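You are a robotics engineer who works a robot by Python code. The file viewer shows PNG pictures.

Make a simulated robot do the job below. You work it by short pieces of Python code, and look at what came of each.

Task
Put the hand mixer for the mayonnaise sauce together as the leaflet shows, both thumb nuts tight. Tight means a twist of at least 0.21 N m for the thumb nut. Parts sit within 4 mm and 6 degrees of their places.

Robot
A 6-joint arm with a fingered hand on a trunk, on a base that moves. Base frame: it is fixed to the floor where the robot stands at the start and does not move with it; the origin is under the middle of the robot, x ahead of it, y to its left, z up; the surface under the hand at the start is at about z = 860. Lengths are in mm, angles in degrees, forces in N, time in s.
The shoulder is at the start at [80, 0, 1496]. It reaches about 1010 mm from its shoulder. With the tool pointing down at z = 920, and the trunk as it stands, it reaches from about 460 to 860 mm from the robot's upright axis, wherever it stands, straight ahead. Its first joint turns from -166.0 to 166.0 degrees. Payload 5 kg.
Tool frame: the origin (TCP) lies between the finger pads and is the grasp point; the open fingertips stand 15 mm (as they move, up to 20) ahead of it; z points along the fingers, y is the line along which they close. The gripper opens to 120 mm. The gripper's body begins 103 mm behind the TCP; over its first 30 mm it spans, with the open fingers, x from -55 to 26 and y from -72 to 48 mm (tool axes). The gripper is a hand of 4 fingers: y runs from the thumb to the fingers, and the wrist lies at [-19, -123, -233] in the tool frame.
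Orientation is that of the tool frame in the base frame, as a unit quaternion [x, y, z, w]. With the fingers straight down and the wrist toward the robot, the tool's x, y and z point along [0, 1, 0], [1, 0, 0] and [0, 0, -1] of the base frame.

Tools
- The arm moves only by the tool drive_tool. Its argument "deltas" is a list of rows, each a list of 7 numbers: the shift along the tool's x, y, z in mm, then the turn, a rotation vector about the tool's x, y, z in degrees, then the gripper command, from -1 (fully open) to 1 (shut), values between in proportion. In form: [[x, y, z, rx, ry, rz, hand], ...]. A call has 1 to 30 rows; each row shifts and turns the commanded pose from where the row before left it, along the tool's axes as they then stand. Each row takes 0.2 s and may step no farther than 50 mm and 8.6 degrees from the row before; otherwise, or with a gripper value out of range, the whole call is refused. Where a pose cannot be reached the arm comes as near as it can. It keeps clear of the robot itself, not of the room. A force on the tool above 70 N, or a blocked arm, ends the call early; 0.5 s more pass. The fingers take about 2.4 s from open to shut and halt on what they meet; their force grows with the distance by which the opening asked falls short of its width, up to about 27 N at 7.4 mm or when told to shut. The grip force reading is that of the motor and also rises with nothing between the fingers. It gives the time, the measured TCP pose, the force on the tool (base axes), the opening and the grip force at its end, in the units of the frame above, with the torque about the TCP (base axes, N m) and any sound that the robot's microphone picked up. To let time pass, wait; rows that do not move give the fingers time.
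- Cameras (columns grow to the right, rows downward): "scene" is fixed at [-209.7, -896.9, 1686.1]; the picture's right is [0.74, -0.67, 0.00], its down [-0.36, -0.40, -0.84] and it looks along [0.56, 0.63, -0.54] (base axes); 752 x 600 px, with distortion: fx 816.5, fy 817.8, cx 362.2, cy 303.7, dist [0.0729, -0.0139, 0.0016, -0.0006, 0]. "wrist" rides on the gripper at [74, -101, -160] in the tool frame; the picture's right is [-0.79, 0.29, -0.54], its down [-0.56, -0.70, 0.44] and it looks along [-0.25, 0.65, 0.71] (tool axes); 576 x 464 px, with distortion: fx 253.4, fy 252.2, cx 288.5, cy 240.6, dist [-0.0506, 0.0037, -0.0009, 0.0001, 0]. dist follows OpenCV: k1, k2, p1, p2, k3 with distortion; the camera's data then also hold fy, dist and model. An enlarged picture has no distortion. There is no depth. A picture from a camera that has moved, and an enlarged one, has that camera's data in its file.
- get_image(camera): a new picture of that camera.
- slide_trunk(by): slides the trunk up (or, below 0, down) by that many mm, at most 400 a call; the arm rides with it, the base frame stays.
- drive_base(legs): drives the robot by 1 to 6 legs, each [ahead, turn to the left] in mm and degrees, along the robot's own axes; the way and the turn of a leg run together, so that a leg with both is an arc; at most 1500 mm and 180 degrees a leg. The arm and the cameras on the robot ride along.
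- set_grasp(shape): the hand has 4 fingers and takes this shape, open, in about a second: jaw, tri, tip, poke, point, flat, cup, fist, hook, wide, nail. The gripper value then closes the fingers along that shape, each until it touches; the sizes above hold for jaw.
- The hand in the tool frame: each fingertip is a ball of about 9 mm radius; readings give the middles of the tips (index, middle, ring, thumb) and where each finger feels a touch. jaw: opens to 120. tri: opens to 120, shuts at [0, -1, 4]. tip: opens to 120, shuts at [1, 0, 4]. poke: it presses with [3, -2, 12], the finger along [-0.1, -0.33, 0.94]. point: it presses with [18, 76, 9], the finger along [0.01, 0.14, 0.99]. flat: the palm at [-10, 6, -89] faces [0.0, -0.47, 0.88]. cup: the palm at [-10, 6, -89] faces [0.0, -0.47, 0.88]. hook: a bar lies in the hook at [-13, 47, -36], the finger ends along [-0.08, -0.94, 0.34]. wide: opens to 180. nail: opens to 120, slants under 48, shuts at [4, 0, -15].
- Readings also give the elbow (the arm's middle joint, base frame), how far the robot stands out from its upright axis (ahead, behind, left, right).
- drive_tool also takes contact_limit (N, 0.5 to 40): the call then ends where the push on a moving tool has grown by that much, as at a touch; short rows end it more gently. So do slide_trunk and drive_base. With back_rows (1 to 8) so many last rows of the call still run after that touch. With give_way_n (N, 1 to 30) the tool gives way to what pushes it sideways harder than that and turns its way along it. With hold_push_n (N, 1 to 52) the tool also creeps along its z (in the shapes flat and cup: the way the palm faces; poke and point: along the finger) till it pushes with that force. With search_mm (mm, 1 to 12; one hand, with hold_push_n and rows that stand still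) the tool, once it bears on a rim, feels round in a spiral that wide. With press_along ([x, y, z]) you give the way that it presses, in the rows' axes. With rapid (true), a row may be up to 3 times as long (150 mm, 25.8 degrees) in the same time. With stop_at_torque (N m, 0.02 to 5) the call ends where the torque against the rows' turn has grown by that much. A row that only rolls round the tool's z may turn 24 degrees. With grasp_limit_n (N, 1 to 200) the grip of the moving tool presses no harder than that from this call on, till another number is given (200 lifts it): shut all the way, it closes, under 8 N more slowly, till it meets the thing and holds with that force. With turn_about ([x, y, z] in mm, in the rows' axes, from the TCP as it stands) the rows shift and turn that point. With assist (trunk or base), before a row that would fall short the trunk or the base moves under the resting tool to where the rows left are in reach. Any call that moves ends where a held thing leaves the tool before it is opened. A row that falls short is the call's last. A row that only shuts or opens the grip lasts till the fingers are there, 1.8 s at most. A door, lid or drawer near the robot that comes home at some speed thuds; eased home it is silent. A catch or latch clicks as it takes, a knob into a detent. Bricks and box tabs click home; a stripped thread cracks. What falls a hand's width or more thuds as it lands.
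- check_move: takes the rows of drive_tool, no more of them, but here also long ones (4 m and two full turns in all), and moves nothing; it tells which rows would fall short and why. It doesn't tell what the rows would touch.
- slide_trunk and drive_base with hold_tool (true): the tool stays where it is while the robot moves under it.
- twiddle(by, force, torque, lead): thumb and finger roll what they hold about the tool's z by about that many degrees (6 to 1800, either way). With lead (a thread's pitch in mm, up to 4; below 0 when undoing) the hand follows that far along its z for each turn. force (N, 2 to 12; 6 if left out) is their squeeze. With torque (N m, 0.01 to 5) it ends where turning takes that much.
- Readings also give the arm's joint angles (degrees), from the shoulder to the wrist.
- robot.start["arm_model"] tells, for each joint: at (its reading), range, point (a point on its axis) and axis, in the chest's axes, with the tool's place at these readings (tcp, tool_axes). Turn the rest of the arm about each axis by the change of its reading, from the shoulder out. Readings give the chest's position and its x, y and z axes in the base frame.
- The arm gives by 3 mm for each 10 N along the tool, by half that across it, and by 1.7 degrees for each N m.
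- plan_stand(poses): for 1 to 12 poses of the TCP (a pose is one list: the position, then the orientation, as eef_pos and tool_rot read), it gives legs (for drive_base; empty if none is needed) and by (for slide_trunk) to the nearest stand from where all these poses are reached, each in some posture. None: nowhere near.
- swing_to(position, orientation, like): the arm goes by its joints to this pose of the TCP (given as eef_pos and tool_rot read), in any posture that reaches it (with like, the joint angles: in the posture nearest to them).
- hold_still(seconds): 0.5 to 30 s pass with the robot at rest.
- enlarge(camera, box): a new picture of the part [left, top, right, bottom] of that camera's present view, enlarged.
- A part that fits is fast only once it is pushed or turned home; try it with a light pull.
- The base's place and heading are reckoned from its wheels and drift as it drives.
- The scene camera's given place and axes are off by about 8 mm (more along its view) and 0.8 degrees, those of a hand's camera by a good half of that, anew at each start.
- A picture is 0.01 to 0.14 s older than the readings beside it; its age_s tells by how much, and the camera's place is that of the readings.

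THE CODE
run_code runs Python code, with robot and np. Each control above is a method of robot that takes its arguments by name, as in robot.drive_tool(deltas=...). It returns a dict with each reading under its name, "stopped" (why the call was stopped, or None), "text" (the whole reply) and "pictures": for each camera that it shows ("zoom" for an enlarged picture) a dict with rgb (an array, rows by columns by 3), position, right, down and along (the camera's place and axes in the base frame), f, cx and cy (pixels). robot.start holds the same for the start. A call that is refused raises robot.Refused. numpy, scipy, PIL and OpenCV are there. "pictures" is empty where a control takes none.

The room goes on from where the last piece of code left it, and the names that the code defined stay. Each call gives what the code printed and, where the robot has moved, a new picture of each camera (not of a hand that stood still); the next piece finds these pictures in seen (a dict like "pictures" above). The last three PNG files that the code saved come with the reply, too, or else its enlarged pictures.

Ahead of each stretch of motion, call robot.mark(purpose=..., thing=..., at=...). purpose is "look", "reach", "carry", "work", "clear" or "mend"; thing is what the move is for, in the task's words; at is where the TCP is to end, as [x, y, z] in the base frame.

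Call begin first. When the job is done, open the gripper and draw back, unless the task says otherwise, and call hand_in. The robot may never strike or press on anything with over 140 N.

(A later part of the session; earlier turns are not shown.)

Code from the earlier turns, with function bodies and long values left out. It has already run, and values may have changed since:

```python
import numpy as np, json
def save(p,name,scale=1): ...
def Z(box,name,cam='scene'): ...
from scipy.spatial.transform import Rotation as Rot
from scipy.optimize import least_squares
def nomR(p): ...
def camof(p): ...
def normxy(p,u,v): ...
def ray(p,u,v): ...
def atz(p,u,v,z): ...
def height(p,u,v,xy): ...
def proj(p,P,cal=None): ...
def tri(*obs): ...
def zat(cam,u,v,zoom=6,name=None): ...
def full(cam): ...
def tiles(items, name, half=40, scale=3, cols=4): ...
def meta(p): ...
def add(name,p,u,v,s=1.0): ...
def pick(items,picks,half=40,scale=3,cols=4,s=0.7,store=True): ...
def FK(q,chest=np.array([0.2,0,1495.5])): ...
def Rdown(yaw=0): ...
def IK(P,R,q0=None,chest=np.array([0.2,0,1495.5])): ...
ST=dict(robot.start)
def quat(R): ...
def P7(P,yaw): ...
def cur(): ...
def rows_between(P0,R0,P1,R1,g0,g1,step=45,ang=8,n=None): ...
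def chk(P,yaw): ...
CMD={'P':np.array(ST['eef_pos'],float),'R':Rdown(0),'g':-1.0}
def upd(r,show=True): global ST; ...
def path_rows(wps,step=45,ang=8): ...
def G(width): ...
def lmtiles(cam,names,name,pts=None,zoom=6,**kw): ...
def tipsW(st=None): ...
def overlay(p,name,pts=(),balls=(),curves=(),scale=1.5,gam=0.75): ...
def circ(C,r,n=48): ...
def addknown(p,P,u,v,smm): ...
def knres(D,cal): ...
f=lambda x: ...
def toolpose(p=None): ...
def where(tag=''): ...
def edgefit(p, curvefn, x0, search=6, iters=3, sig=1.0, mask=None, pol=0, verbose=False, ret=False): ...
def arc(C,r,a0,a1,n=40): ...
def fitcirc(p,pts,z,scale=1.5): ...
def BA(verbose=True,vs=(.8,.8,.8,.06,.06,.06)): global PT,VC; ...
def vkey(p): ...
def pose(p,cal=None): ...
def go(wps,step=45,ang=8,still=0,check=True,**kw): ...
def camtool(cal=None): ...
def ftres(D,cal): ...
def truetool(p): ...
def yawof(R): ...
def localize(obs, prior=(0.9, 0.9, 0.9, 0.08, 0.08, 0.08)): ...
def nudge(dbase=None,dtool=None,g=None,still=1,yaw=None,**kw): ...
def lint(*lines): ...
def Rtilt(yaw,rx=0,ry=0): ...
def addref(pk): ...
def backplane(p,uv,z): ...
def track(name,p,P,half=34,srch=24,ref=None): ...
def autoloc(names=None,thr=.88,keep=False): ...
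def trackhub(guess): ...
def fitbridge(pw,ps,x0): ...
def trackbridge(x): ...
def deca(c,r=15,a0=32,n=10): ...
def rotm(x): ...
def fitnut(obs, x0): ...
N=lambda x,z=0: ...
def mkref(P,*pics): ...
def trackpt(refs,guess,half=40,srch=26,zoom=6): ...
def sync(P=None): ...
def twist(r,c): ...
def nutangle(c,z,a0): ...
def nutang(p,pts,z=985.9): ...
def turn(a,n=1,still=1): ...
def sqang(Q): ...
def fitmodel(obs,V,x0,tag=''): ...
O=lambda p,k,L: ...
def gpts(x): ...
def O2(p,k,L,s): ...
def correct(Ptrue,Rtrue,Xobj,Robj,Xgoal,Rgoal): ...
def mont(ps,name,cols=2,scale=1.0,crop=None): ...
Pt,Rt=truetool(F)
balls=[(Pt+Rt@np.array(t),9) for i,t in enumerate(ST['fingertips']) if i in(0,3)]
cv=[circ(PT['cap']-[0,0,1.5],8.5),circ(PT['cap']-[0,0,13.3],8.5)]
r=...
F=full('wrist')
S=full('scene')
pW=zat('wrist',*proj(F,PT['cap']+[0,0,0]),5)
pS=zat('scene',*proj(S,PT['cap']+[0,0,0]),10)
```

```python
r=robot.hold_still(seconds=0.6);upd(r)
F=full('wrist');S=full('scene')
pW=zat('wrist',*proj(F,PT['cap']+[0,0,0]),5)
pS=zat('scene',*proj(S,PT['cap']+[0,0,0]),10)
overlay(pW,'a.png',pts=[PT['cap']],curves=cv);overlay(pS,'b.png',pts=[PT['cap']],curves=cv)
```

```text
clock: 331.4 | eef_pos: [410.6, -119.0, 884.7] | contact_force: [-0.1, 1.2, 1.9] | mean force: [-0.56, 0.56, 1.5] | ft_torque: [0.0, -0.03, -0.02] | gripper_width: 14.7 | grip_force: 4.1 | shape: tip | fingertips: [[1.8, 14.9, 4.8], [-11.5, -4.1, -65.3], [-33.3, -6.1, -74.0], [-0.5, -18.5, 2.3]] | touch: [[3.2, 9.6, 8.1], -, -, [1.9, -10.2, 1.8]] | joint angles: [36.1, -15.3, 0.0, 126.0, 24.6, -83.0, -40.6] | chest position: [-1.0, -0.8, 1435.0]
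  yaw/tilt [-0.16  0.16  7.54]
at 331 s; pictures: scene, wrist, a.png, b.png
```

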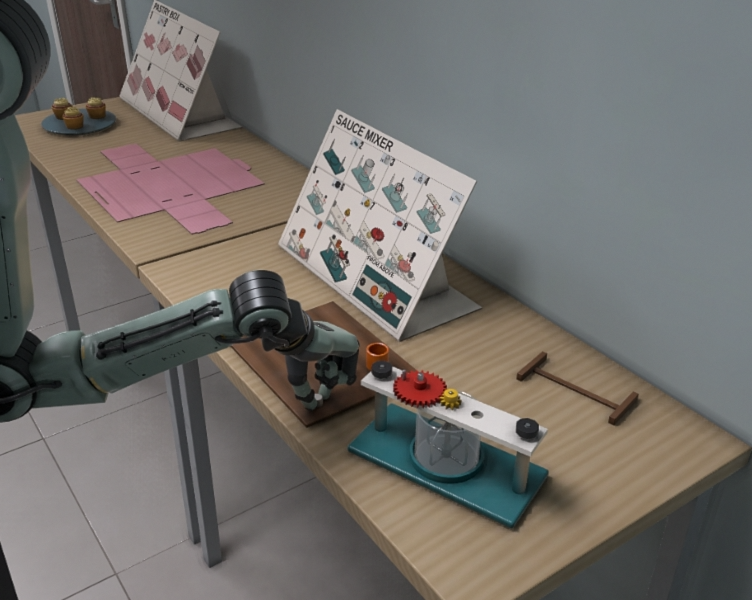

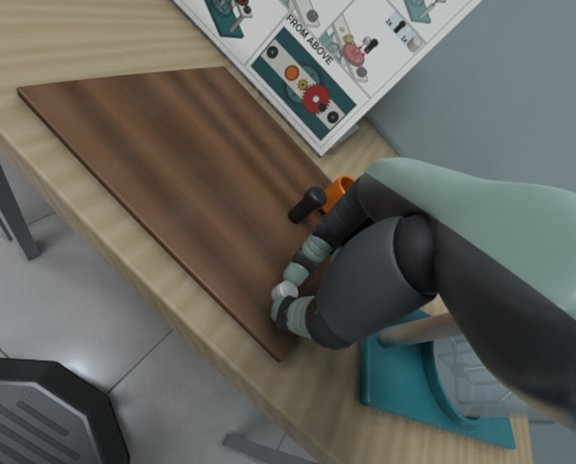

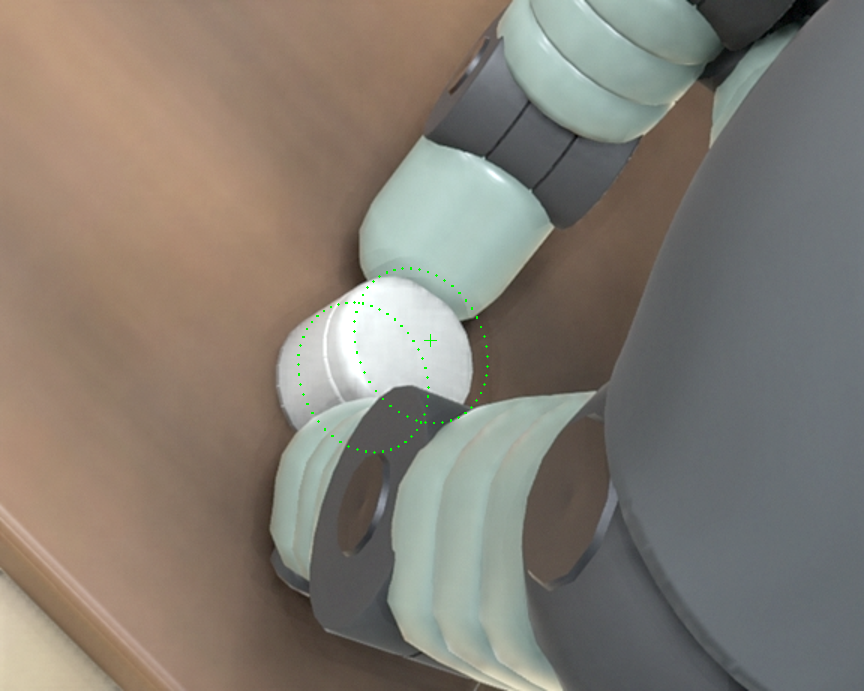

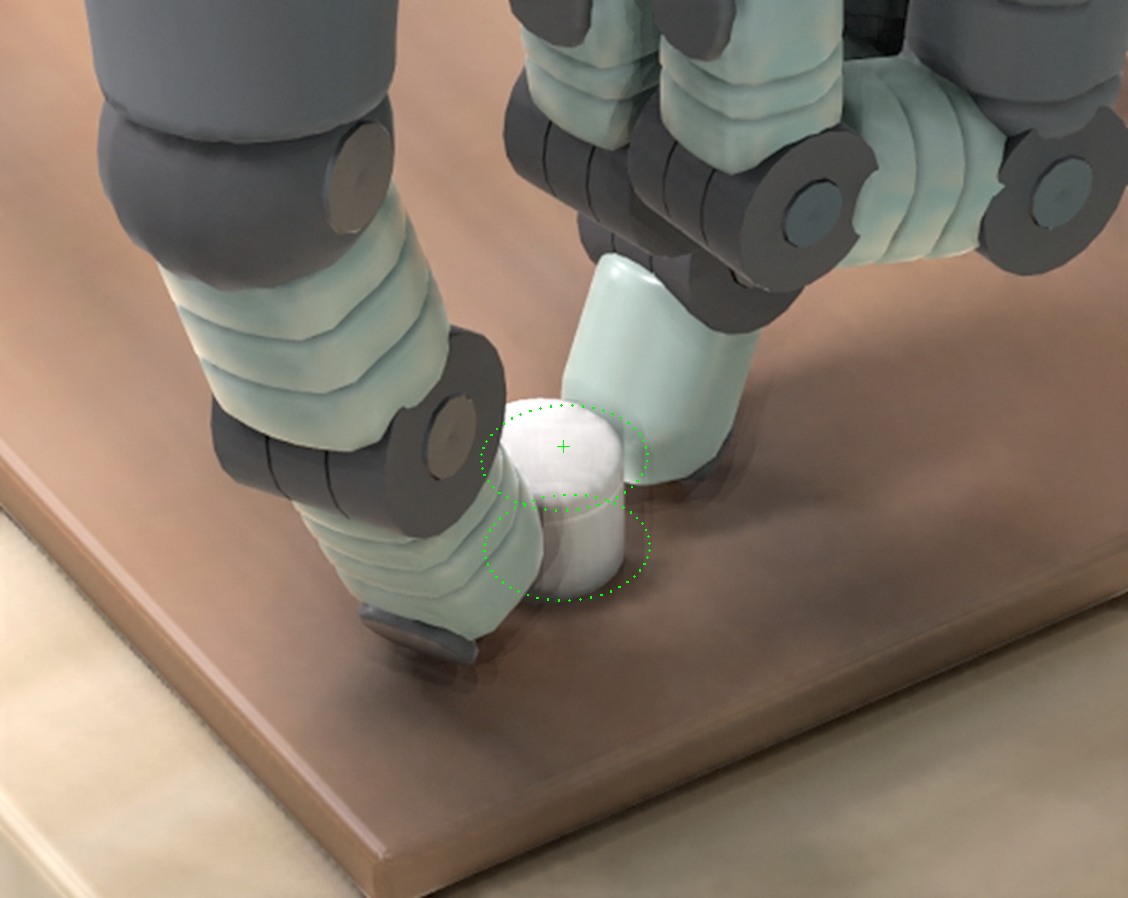

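```python
robot.mark(purpose='carry',thing='cap',at=[454.2,-290,1006.5])
r=go([(CMD['P']+[0,0,16],None,1.,6)],still=0)
ok=r['grip_force']>2.5 and abs(r['gripper_width']-14.7)<1.2
print(ok)
if ok:
    r=go([(np.array([414,-122,965.]),7,1.,28),(np.array([424,-150,1018.]),4,1.,32),(np.array([448,-255,1028.]),1,1.,36),(np.array([455.2,-290,1023.]),0,1.,14)],still=2)
    Pt,Rt=autoloc(['leafBR','stand','stud1','Ck1','Ck2','stud2','knob','funnel'])
F=full('wrist');S=full('scene')
Pt,Rt=truetool(F);Cc=Pt+Rt@np.array([3,-1,1.6]);print(Cc)
pW=zat('wrist',*proj(F,Cc+[0,0,-12]),5.5)
pS=zat('scene',*proj(S,Cc+[0,0,-12]),11)
overlay(pW,'a.png');overlay(pS,'b.png')
```

```text
clock: 332.6 | eef_pos: [411.2, -118.4, 899.4] | contact_force: [0.3, 0.8, -0.2] | ft_torque: [-0.02, -0.04, -0.03] | gripper_width: 14.8 | grip_force: 3.5 | shape: tip | fingertips: [[1.8, 14.9, 4.8], [-11.5, -4.1, -65.3], [-33.3, -6.1, -74.0], [-0.5, -18.5, 2.3]] | touch: [[3.0, 6.7, 4.4], -, -, [2.3, -10.3, 2.9]] | joint angles: [36.0, -14.7, 0.0, 128.3, 24.5, -85.5, -39.4] | joints allow a turn about the tool's z of: [0.0, -50.0] | chest position: [-0.8, -0.9, 1435.0]
  yaw/tilt [-0.16  0.16  7.54]
True
clock: 335.6 | eef_pos: [453.7, -291.5, 1023.2] | contact_force: [-0.1, -0.3, 0.6] | mean force: [0.19, -0.26, -0.18] | ft_torque: [-0.02, 0.02, 0.01] | gripper_width: 13.9 | grip_force: 3.9 | shape: tip | fingertips: [[1.8, 14.9, 4.8], [-10.6, -2.3, -64.6], [-33.3, -6.1, -74.0], [1.0, -18.4, 3.2]] | touch: [[3.0, 7.2, 4.5], -, -, [2.4, -8.9, 4.1]] | joint angles: [51.1, 12.9, 0.0, 121.2, 29.3, -106.6, -35.6] | joints allow a turn about the tool's z of: [90.0, -20.0] | chest position: [-1.0, -0.6, 1435.0]
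  yaw/tilt [0.   0.   0.16]
[('leafBR', 0.96), ('stand', 0.99), ('stud1', 0.97)]
loc [ 1.14  0.66 -0.25 -0.03 -0.07 -0.09] res [-2.   0.2  0.8  0.2  0.6 -0.1]
TRUE [ 453.58 -291.18 1023.71] [ 0.11  0.03 -0.04] minus cmd [-1.62 -1.18  0.71]
[ 452.58 -288.18 1022.12]
at 336 s; pictures: scene, wrist, a.png, b.png
```

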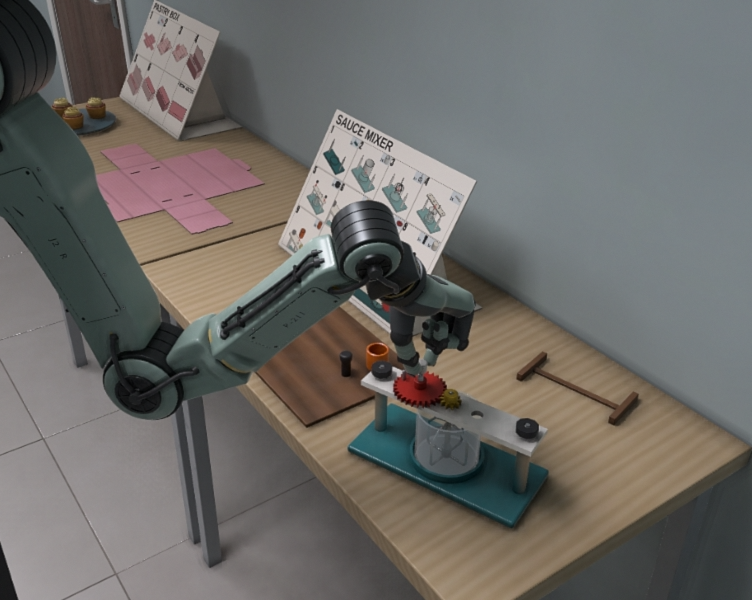

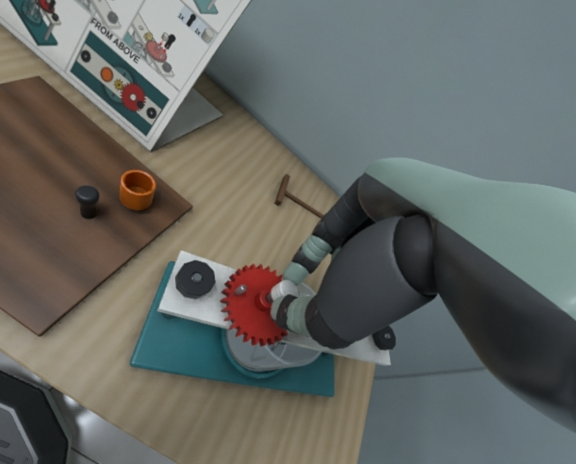

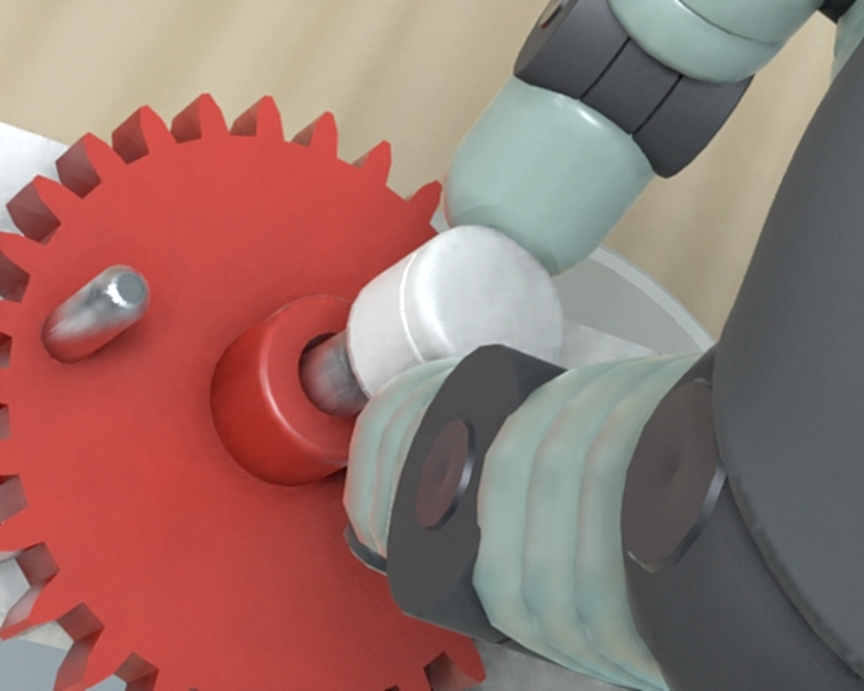

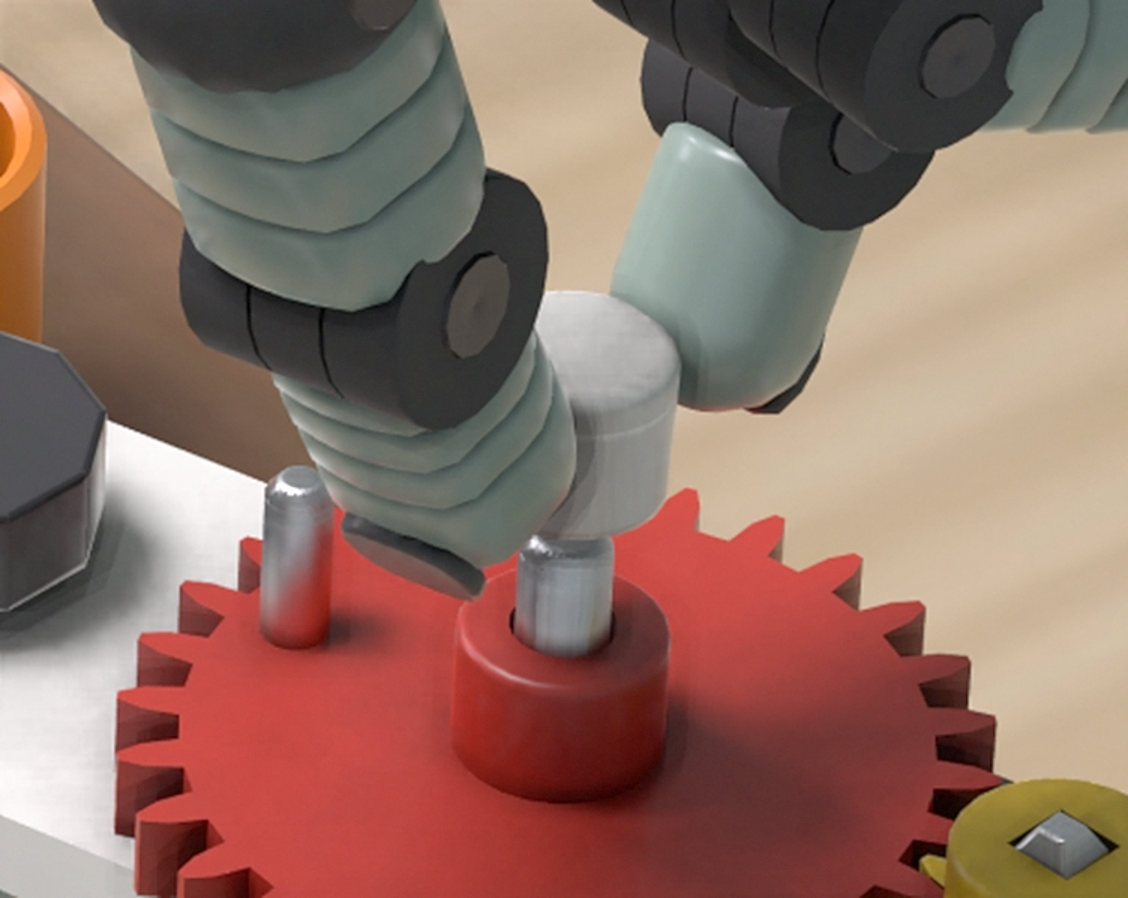

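```python
import cv2
from scipy.spatial import ConvexHull
TH=np.linspace(0,2*np.pi,180,endpoint=False)
def ring(r,h): return np.c_[r*np.cos(TH),r*np.sin(TH),np.full(len(TH),h)]
def segd(C,q):
    A=C;B=np.roll(C,-1,0);d=B-A;t=np.clip(((q-A)*d).sum(1)/np.maximum((d*d).sum(1),1e-9),0,1);e=np.linalg.norm(A+t[:,None]*d-q,axis=1);return e.min()
def revfit(obs,parts,x0,tag='',fixtilt=False):
    # obs: (pic,u,v,key); parts[key]=profile list of (r,h); hull of the profile's rings
    def M(x): return Rot.from_rotvec(np.radians([x[3],x[4],0])).as_matrix()
    def res(x):
        cache={};out=[]
        for p,u,v,k in obs:
            if (id(p),k) not in cache:
                uv=proj(p,x[:3]+np.vstack([ring(*a) for a in parts[k]])@M(x).T);cache[id(p),k]=ConvexHull(uv).equations
            E=cache[id(p),k];out.append((E[:,:2]@[u,v]+E[:,2]).max())
        if fixtilt: out+=list(100*(x[3:]-x0[3:]))
        return out
    s=least_squares(res,np.array(x0,float),loss='soft_l1',diff_step=None,x_scale=1.0)
    print(tag,s.x,'rms',np.sqrt(np.mean(s.fun**2)).round(2));return s.x
def revcurves(p,parts,x):
    M=Rot.from_rotvec(np.radians([x[3],x[4],0])).as_matrix();out=[]
    for k in parts:
        X=x[:3]+np.vstack([ring(*a) for a in parts[k]])@M.T;h=ConvexHull(proj(p,X)).vertices;out.append(X[h][::3])
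    return out
CAP={'s':[(8.1,0),(8.5,.4),(8.5,11.4),(8.35,12.1),(7.9,12.7),(7.3,13.1),(6.5,13.3)],'g':[(8.5,9.3)]}
obs=O(pW,'s',[(347,330),(349,310),(357,292),(352,365),(365,395),(385,270),(415,250),(445,231),(470,225),(500,232),(530,252),(552,278),(562,310),(561,345)])
obs+=O(pW,'g',[(416,252),(404,275),(400,300),(404,325),(412,345),(422,360)])
obs+=O(pS,'s',[(548,292),(575,291),(605,295),(635,308),(660,325),(676,347),(680,372),(676,410),(671,455),(667,495),(655,515),(630,530),(600,537),(570,539),(545,536)])
obs+=O(pS,'g',[(582,436),(610,434),(640,427),(662,415),(674,402)])
xc=revfit(obs,CAP,[454,-288,1008,0,0],'cap')
AX=PT['axle2']
ex=[circ(AX*[1,1,0]+[0,0,990.6],9),circ(AX*[1,1,0]+[0,0,991],4),circ(AX-[0,0,1],4)]
overlay(pW,'a.png',curves=revcurves(pW,CAP,xc)+ex);overlay(pS,'b.png',curves=revcurves(pS,CAP,xc)+ex)
```

```text
cap [ 452.35 -288.54 1008.38   -0.03    3.98] rms 2.71
at 336 s; pictures: a.png, b.png
```

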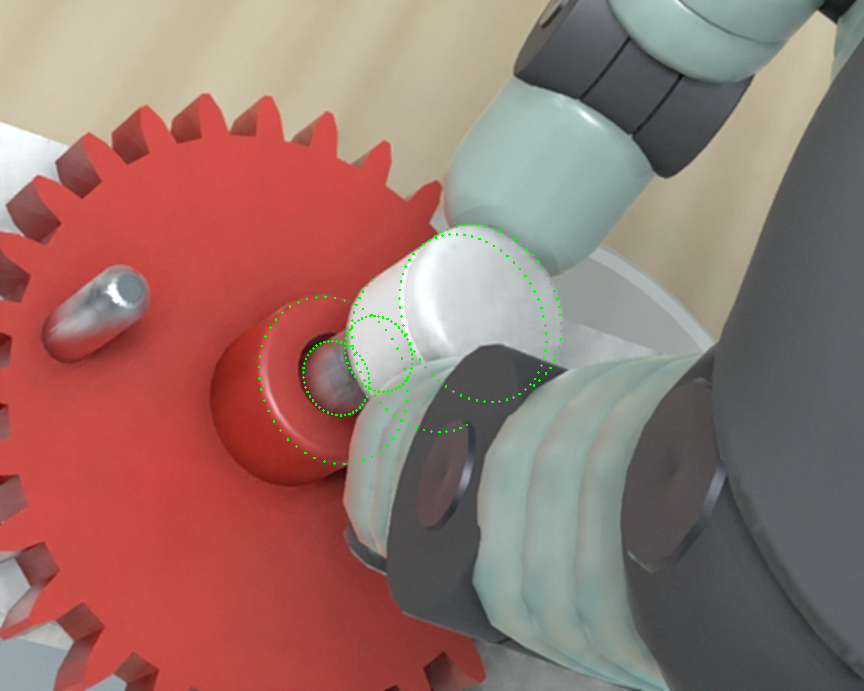

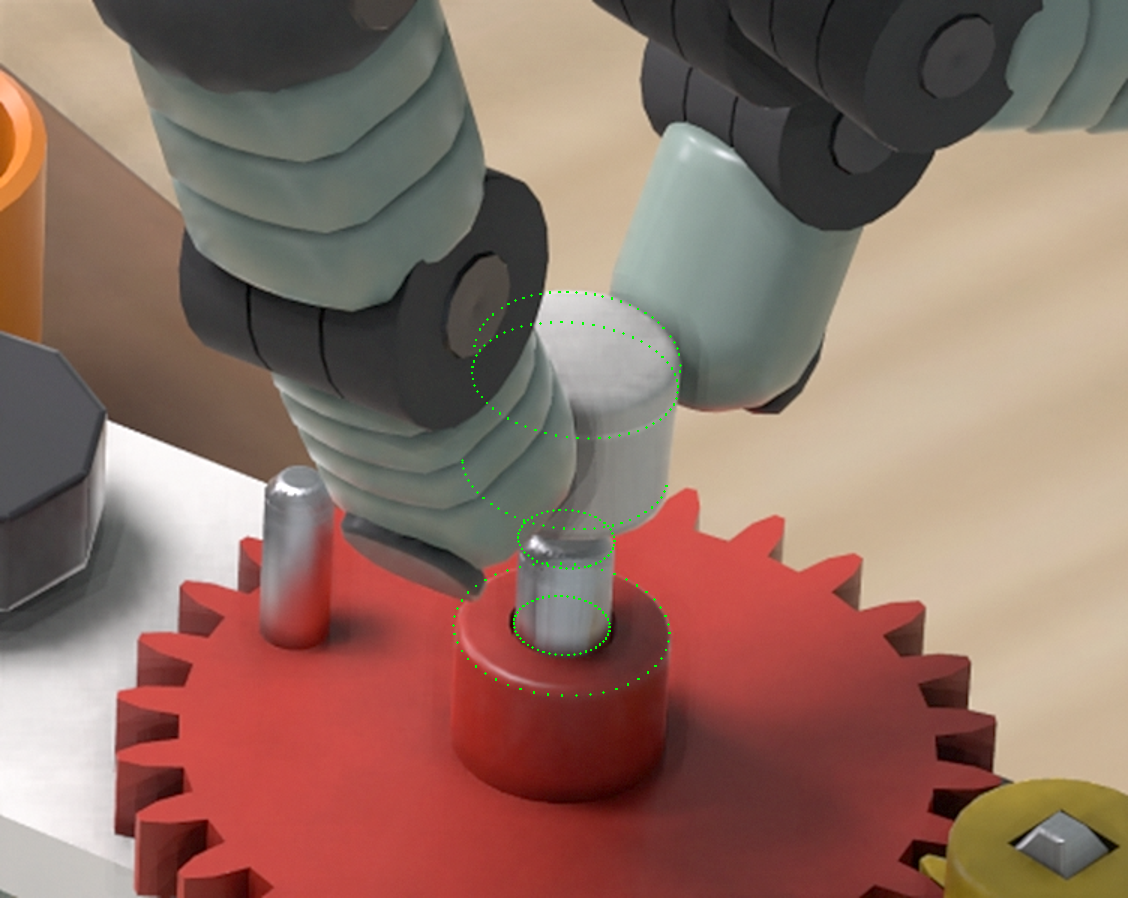

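```python
def mkcap(r,H,hg,fr=2.0):
    return {'s':[(r-.2,0),(r,.2),(r,H-fr)]+[(r-fr+fr*np.cos(a),H-fr+fr*np.sin(a)) for a in np.radians([22,45,68,90])],'g':[(r,hg)]}
for r_,H,hg in [(8.5,14,10),(8.5,14.5,10.5),(8.5,14,10.3),(8.25,14,10),(8.25,14.5,10.5),(8.75,14,10),(8.5,15,11),(8.5,14.5,10),(8.25,15,11)]:
    xc=revfit(obs,mkcap(r_,H,hg),[452.3,-288.5,1008,0,4],str((r_,H,hg)))
```

```text
(8.5, 14, 10) [ 452.27 -288.6  1007.75   -0.36    4.13] rms 0.93
(8.5, 14.5, 10.5) [ 452.23 -288.62 1007.42   -0.49    4.  ] rms 0.76
(8.5, 14, 10.3) [ 452.47 -288.53 1007.63   -0.01    2.96] rms 0.66
(8.25, 14, 10) [ 452.95 -288.47 1007.4    -0.13    2.3 ] rms 1.46
(8.25, 14.5, 10.5) [ 452.89 -288.46 1007.09   -0.15    2.25] rms 0.97
(8.75, 14, 10) [ 451.62 -288.72 1008.05   -0.62    5.97] rms 1.09
(8.5, 15, 11) [ 452.22 -288.61 1006.99   -0.41    3.74] rms 1.58
(8.5, 14.5, 10) [ 451.82 -288.78 1007.6    -1.37    6.37] rms 1.16
(8.25, 15, 11) [ 452.88 -288.47 1006.72   -0.11    1.96] rms 1.33
at 336 s; pictures: none, as the robot has not moved
```

```python
CAP=mkcap(8.5,14.2,10.3)
xc=revfit(obs,CAP,[452.3,-288.5,1008,0,4])
Ro=Rot.from_rotvec(np.radians([xc[3],xc[4],0])).as_matrix()
Pn,Rn=correct(Pt,Rt,xc[:3],Ro,np.array([454.1,-287.5,1004.3]),np.eye(3));print(Pn,yawof(Rn))
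r=go([(Pn,Rn,1.,1.6)],ang=1.5,still=2,contact_limit=2.5)
Pt0,Rt0=Pt,Rt;loc=Rt0.T@(xc[:3]-Pt0);Rloc=Rt0.T@Ro
Pt,Rt=autoloc(['leafBR','stand','stud1','Ck1','Ck2','stud2'])
F=full('wrist');S=full('scene');Cc=Pt+Rt@loc;xp=np.r_[Cc,np.degrees(Rot.from_matrix(Rt@Rloc).as_rotvec())[:2]];print(xp)
pW=zat('wrist',*proj(F,Cc+[0,0,2]),5.5)
pS=zat('scene',*proj(S,Cc+[0,0,2]),11)
overlay(pW,'a.png',curves=revcurves(pW,CAP,xp)+ex);overlay(pS,'b.png',curves=revcurves(pS,CAP,xp)+ex)
```

```text
[ 452.32 -288.59 1007.58   -0.34    3.71] rms 0.63
[ 455.94 -289.   1019.75] [ 0.34 -3.71  0.  ]
clock: 336.7 | eef_pos: [454.3, -290.3, 1020.3] | contact_force: [0.2, 0.1, -0.3] | mean force: [0.17, 0.35, 0.18] | ft_torque: [0.03, 0.0, 0.01] | gripper_width: 13.9 | grip_force: 3.3 | shape: tip | fingertips: [[1.8, 14.9, 4.8], [-10.6, -2.3, -64.6], [-33.3, -6.1, -74.0], [1.0, -18.4, 3.2]] | touch: [[2.5, 7.5, 4.9], -, -, [1.7, -9.2, 3.9]] | joint angles: [52.7, 10.7, 0.0, 122.1, 32.2, -103.0, -36.8] | joints allow a turn about the tool's z of: [100.0, -30.0] | chest position: [-0.7, -0.8, 1435.0]
  yaw/tilt [ 0.08 -3.65  0.16]
[('leafBR', 0.96), ('stand', 0.99), ('stud1', 0.96)]
loc [-0.39  0.41  1.28  0.05  0.03 -0.06] res [ 2.1  1.  -1.8 -1.3 -0.3  0. ]
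TRUE [ 454.27 -289.6  1019.73] [ 0.01 -3.81  0.  ] minus cmd [-1.66 -0.59 -0.02]
[ 454.09 -287.04 1003.55   -0.44   -0.13]
at 337 s; pictures: scene, wrist, a.png, b.png
```

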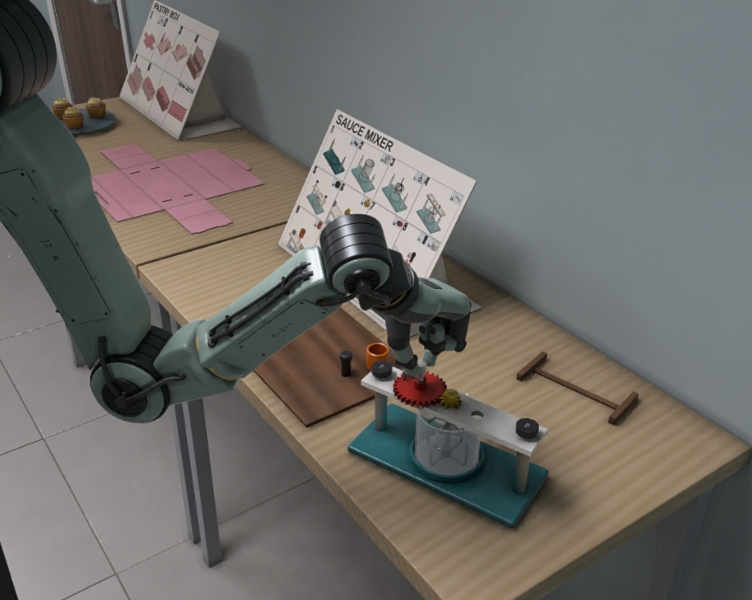

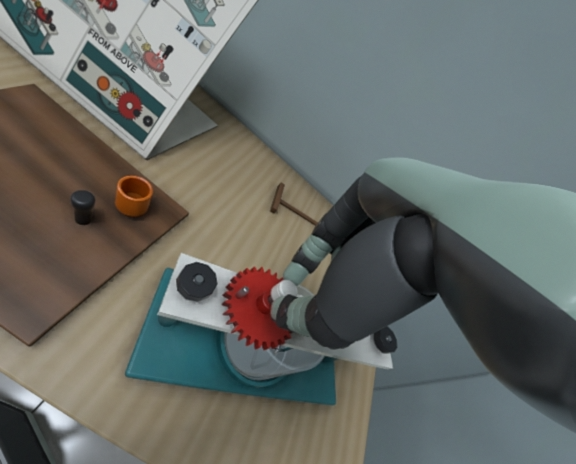

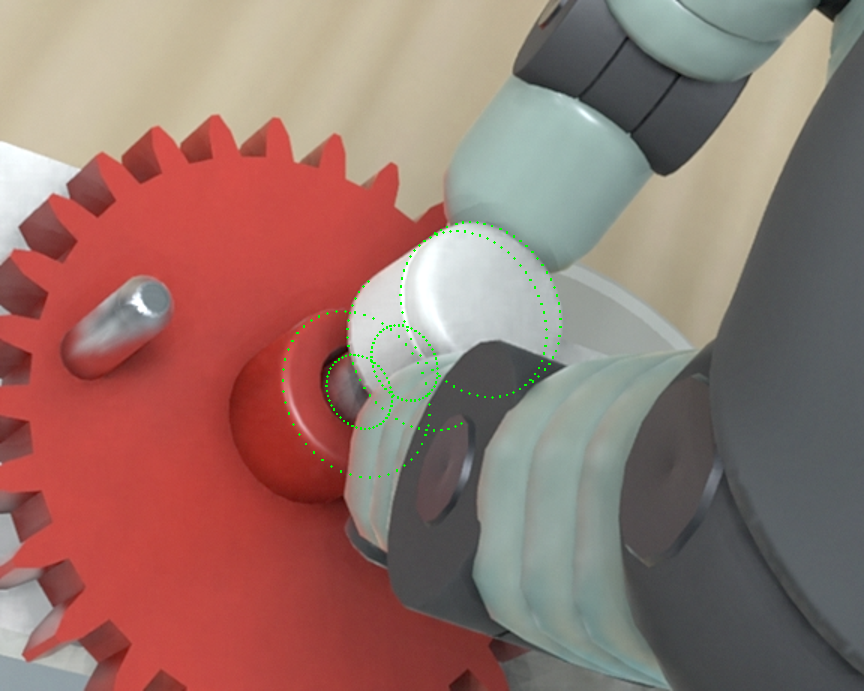

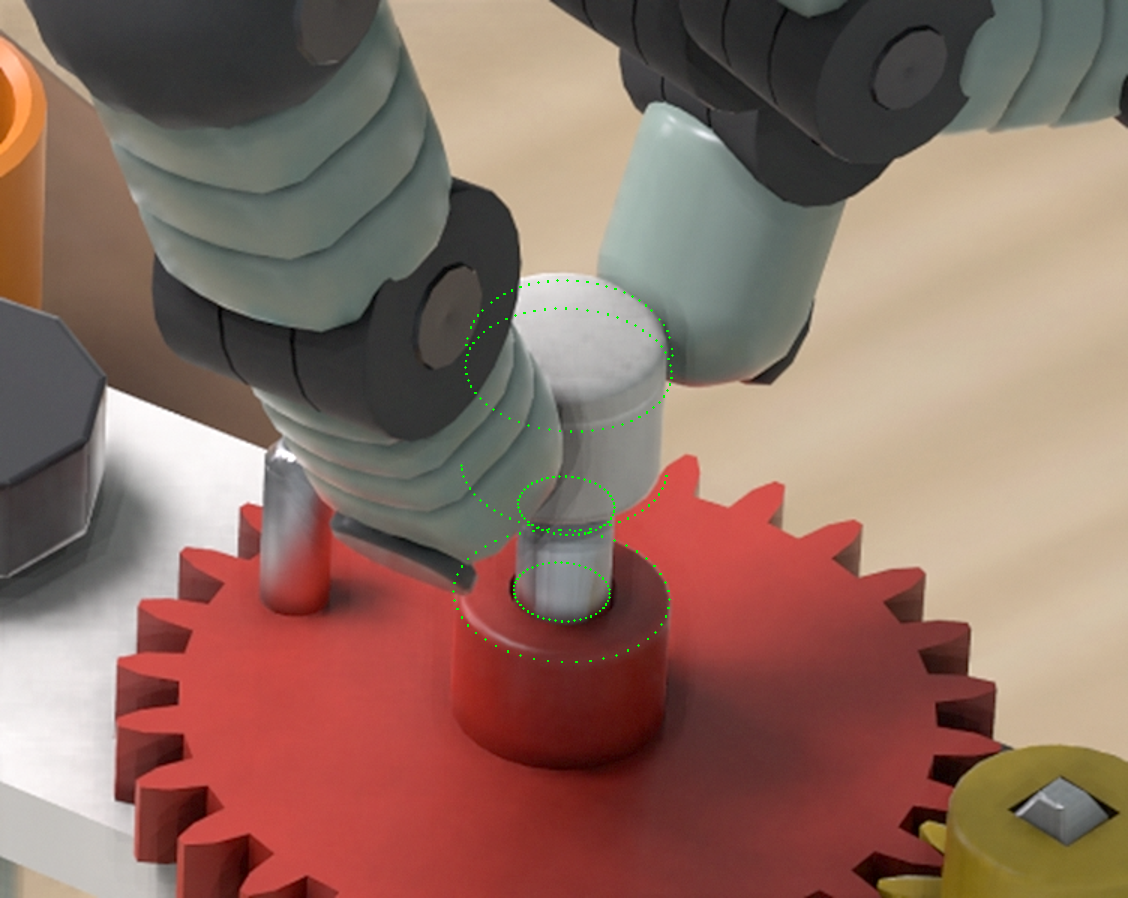

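```python
obs=O(pS,'s',[(520,279),(550,273),(580,275),(610,286),(640,303),(660,325),(666,350),(663,400),(661,440),(659,478),(645,500),(620,515),(590,524),(560,526),(535,523)])
obs+=O(pS,'g',[(565,425),(600,423),(630,413),(655,395)])
obs+=O(pW,'s',[(348,330),(350,308),(358,290),(353,362),(366,393),(386,267),(416,248),(445,228),(470,222),(500,229),(530,249),(552,275),(561,307),(560,342)])
obs+=O(pW,'g',[(416,250),(404,273),(401,298),(405,323),(413,343),(423,358)])
xc=revfit(obs,CAP,xp);d=AX-xc[:3];print(d)
```

```text
[ 453.57 -286.72 1004.23   -0.05   -0.18] rms 0.73
[ 0.53 -0.78 -3.2 ]
at 337 s; pictures: none, as the robot has not moved
```

```python
r=go([(CMD['P']+[0.5,-0.7,-2],None,1.,1.1),(CMD['P']+[0.5,-0.7,-14.0],None,1.,1.2)],still=1,contact_limit=3)
F=full('wrist');S=full('scene')
pW=zat('wrist',*proj(F,AX+[0,0,-2]),5.5)
pS=zat('scene',*proj(S,AX+[0,0,-2]),11)
xs=np.r_[AX[:2],991,0,0]
overlay(pW,'a.png',curves=revcurves(pW,CAP,xs));overlay(pS,'b.png',curves=revcurves(pS,CAP,xs))
```

```text
clock: 339.5 | eef_pos: [455.0, -290.9, 1006.8] | contact_force: [-0.7, 0.0, -0.1] | ft_torque: [-0.02, 0.0, 0.05] | gripper_width: 14.3 | grip_force: 3.1 | shape: tip | fingertips: [[1.8, 14.9, 4.8], [-10.6, -2.3, -64.6], [-33.3, -6.1, -74.0], [1.0, -18.4, 3.2]] | touch: [[3.1, 7.4, 4.4], -, -, [1.6, -10.6, 3.5]] | joint angles: [52.6, 9.7, 0.0, 120.6, 31.9, -100.9, -38.1] | joints allow a turn about the tool's z of: [100.0, -30.0] | chest position: [-0.8, -0.9, 1435.0]
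  yaw/tilt [ 0.08 -3.65  0.16]
at 340 s; pictures: scene, wrist, a.png, b.png
```

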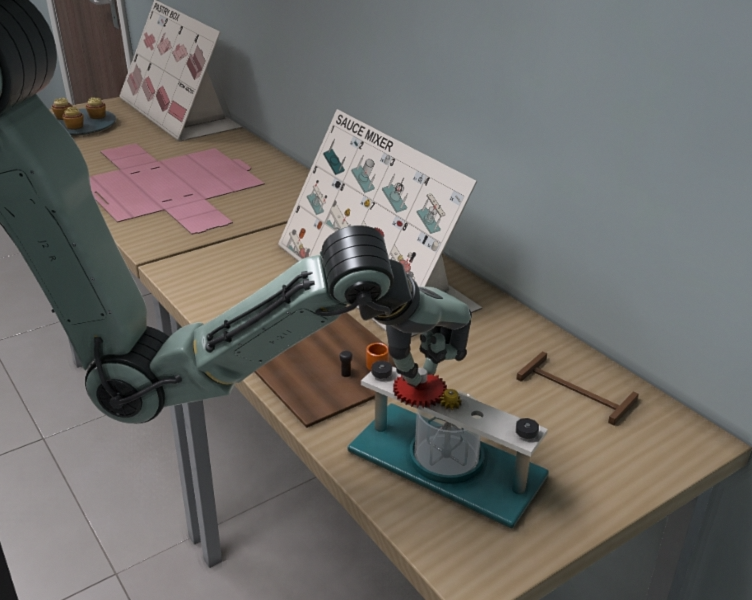

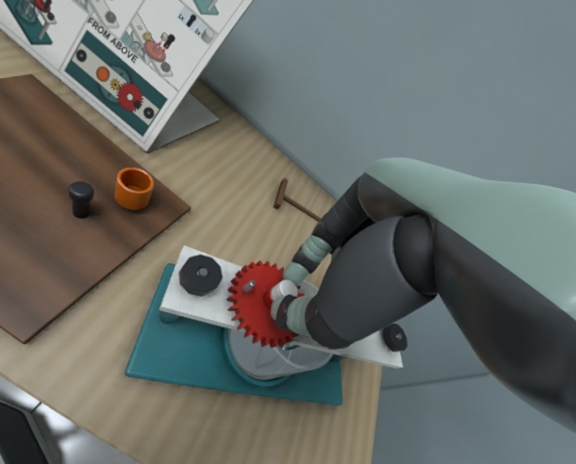

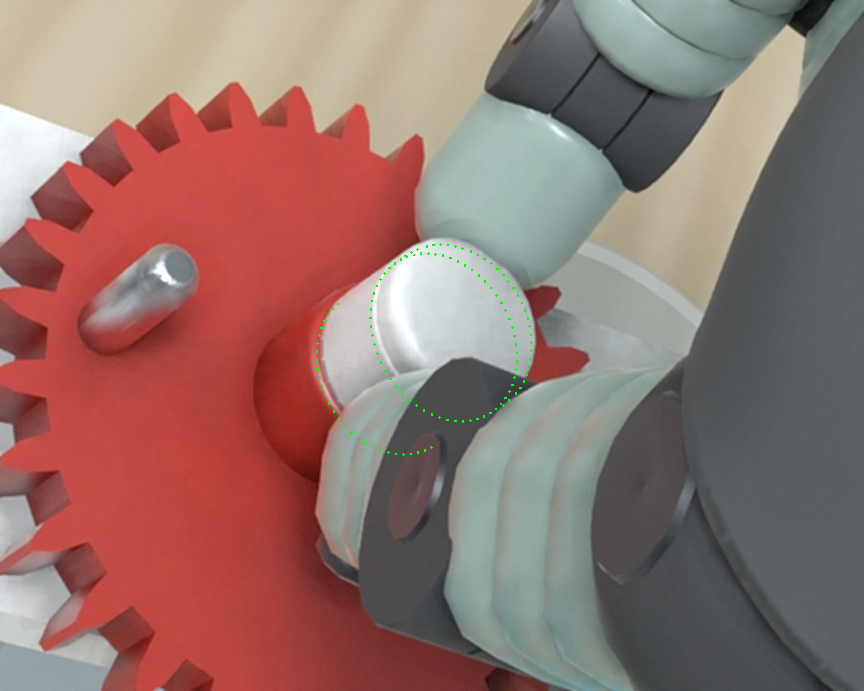

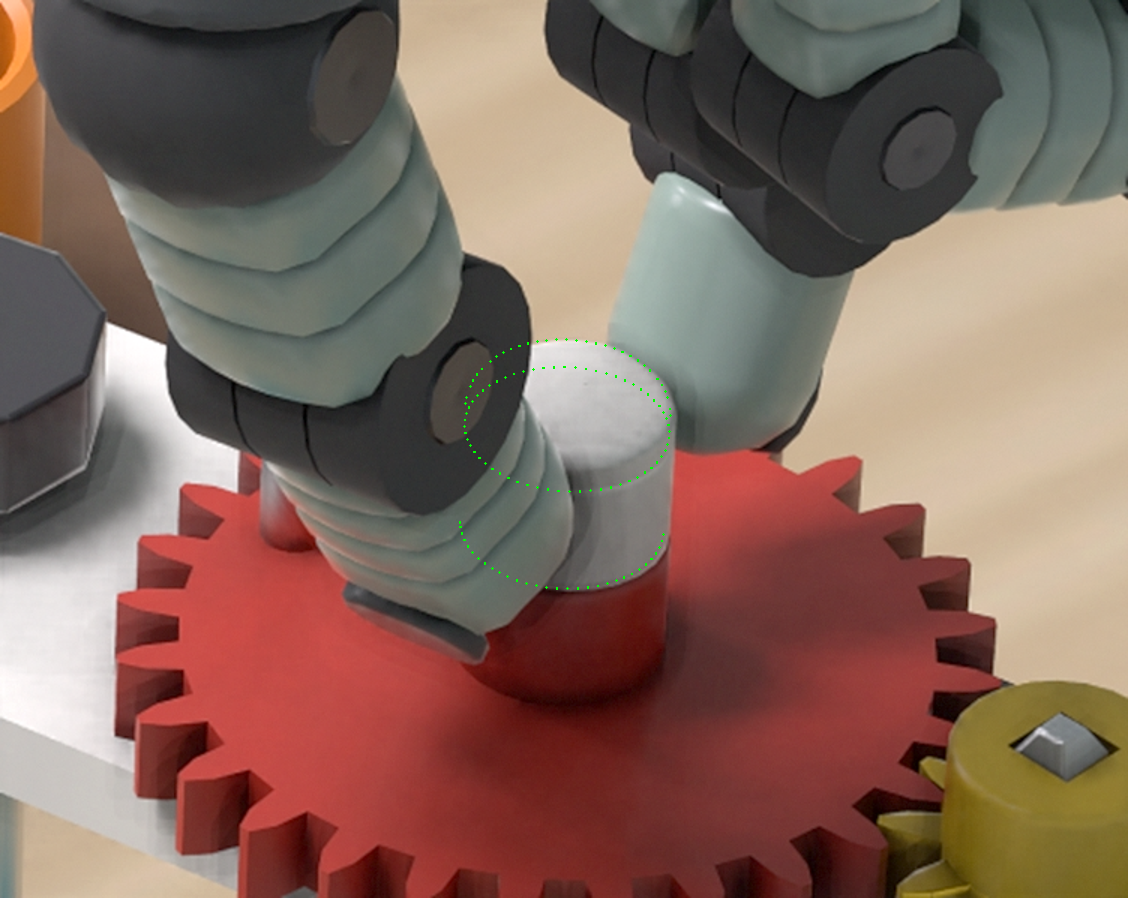

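```python
print('cap in tool',loc)
r=go([(CMD['P']+[0,0,-2.0],None,1.,1.0)],still=1,contact_limit=2.5)
zc=r['eef_pos'][2]
if zc>1004:
    robot.mark(purpose='clear',thing='cap',at=[455,-288,1032])
    r=robot.drive_tool(deltas=[[0,0,0,0,0,0,G(30)]]);upd(r);CMD['g']=G(30)
    r=go([(CMD['P']+[0,0,12],None,G(36),12),(np.array([457,-284,1032.]),0,G(40),20)])
    F=full('wrist');S=full('scene')
    pW1=zat('wrist',*proj(F,AX+[0,0,-8]),4);pS1=zat('scene',*proj(S,AX+[0,5,-12]),9)
    robot.mark(purpose='reach',thing='knob',at=[490.8,-90.6,907])
    r=go([(np.array([468,-200,1030.]),7,G(40),42),(np.array([487,-110,995.]),17,G(40),42),(np.array([491.8,-90.5,958.]),22,G(38),25),(np.array([491.8,-90.5,926.]),22,G(36),16)],still=2)
    F=full('wrist');S=full('scene')
    pW=zat('wrist',*proj(F,PT['knob']+[0,0,-12]),4.5)
    pS=zat('scene',*proj(S,PT['knob']+[0,0,-8]),9)
    overlay(pS1,'c.png',scale=1);overlay(pW,'a.png');overlay(pS,'b.png')
```

```text
cap in tool [ 2.56 -1.26 16.14]
clock: 340.8 | eef_pos: [454.5, -290.6, 1006.3] | contact_force: [0.0, 0.3, 2.4] | ft_torque: [-0.03, 0.05, -0.01] | gripper_width: 13.6 | grip_force: 5.6 | shape: tip | fingertips: [[1.8, 14.9, 4.8], [-10.7, -2.9, -66.2], [-33.7, -5.8, -76.0], [0.1, -17.8, 2.6]] | touch: [[3.4, 7.1, 5.1], -, -, [2.6, -9.9, 3.7]] | joint angles: [52.6, 9.5, 0.0, 120.7, 31.9, -100.9, -38.1] | joints allow a turn about the tool's z of: [100.0, -30.0] | chest position: [-0.9, -0.9, 1435.0] | stopped in row 3: the force on the tool changed by as much as was asked; the commanded pose now lies on the row's line, as far along as the tool got
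  yaw/tilt [ 0.08 -3.65  0.16]
clock: 342.5 | eef_pos: [455.4, -291.4, 1004.5] | contact_force: [-0.2, -0.6, 0.3] | mean force: [-0.03, 0.24, 0.72] | ft_torque: [0.02, 0.02, 0.02] | gripper_width: 31.4 | grip_force: 0.1 | shape: tip | fingertips: [[1.4, 24.7, 4.8], [-10.2, -4.8, -57.0], [-32.8, -8.9, -65.6], [0.5, -25.8, 3.7]] | joint angles: [52.6, 9.5, 0.0, 120.6, 31.9, -100.8, -38.2] | joints allow a turn about the tool's z of: [100.0, -30.0] | chest position: [-0.8, -1.0, 1435.0] | heard: snap
  yaw/tilt [ 0.08 -3.65  0.16]
clock: 343.4 | eef_pos: [455.0, -283.1, 1031.7] | contact_force: [0.3, -0.1, 0.2] | ft_torque: [0.03, 0.0, -0.02] | gripper_width: 37.1 | grip_force: 0.2 | shape: tip | fingertips: [[-0.2, 29.5, 4.6], [-11.8, -4.5, -56.7], [-32.8, -8.9, -65.6], [-0.5, -29.7, 3.8]] | joint angles: [50.0, 12.8, 0.0, 123.2, 28.6, -107.5, -34.5] | joints allow a turn about the tool's z of: [90.0, -20.0] | chest position: [0.9, -0.0, 1435.0]
  yaw/tilt [-0.49 -0.16  0.  ]
clock: 345.8 | eef_pos: [490.5, -91.8, 925.1] | contact_force: [-0.6, 0.3, -0.8] | mean force: [-0.54, -0.49, -0.05] | ft_torque: [0.02, 0.0, 0.03] | gripper_width: 34.8 | grip_force: 0.1 | shape: tip | fingertips: [[0.0, 27.1, 4.8], [-11.8, -4.5, -56.7], [-32.8, -8.9, -65.6], [0.7, -28.2, 3.9]] | joint angles: [27.0, -2.2, 0.0, 121.1, 26.6, -92.1, -41.5] | joints allow a turn about the tool's z of: [110.0, -40.0] | chest position: [-0.8, -0.3, 1436.0]
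  yaw/tilt [-0.49  0.16 21.76]
at 346 s; pictures: scene, wrist, c.png, a.png, b.png
```

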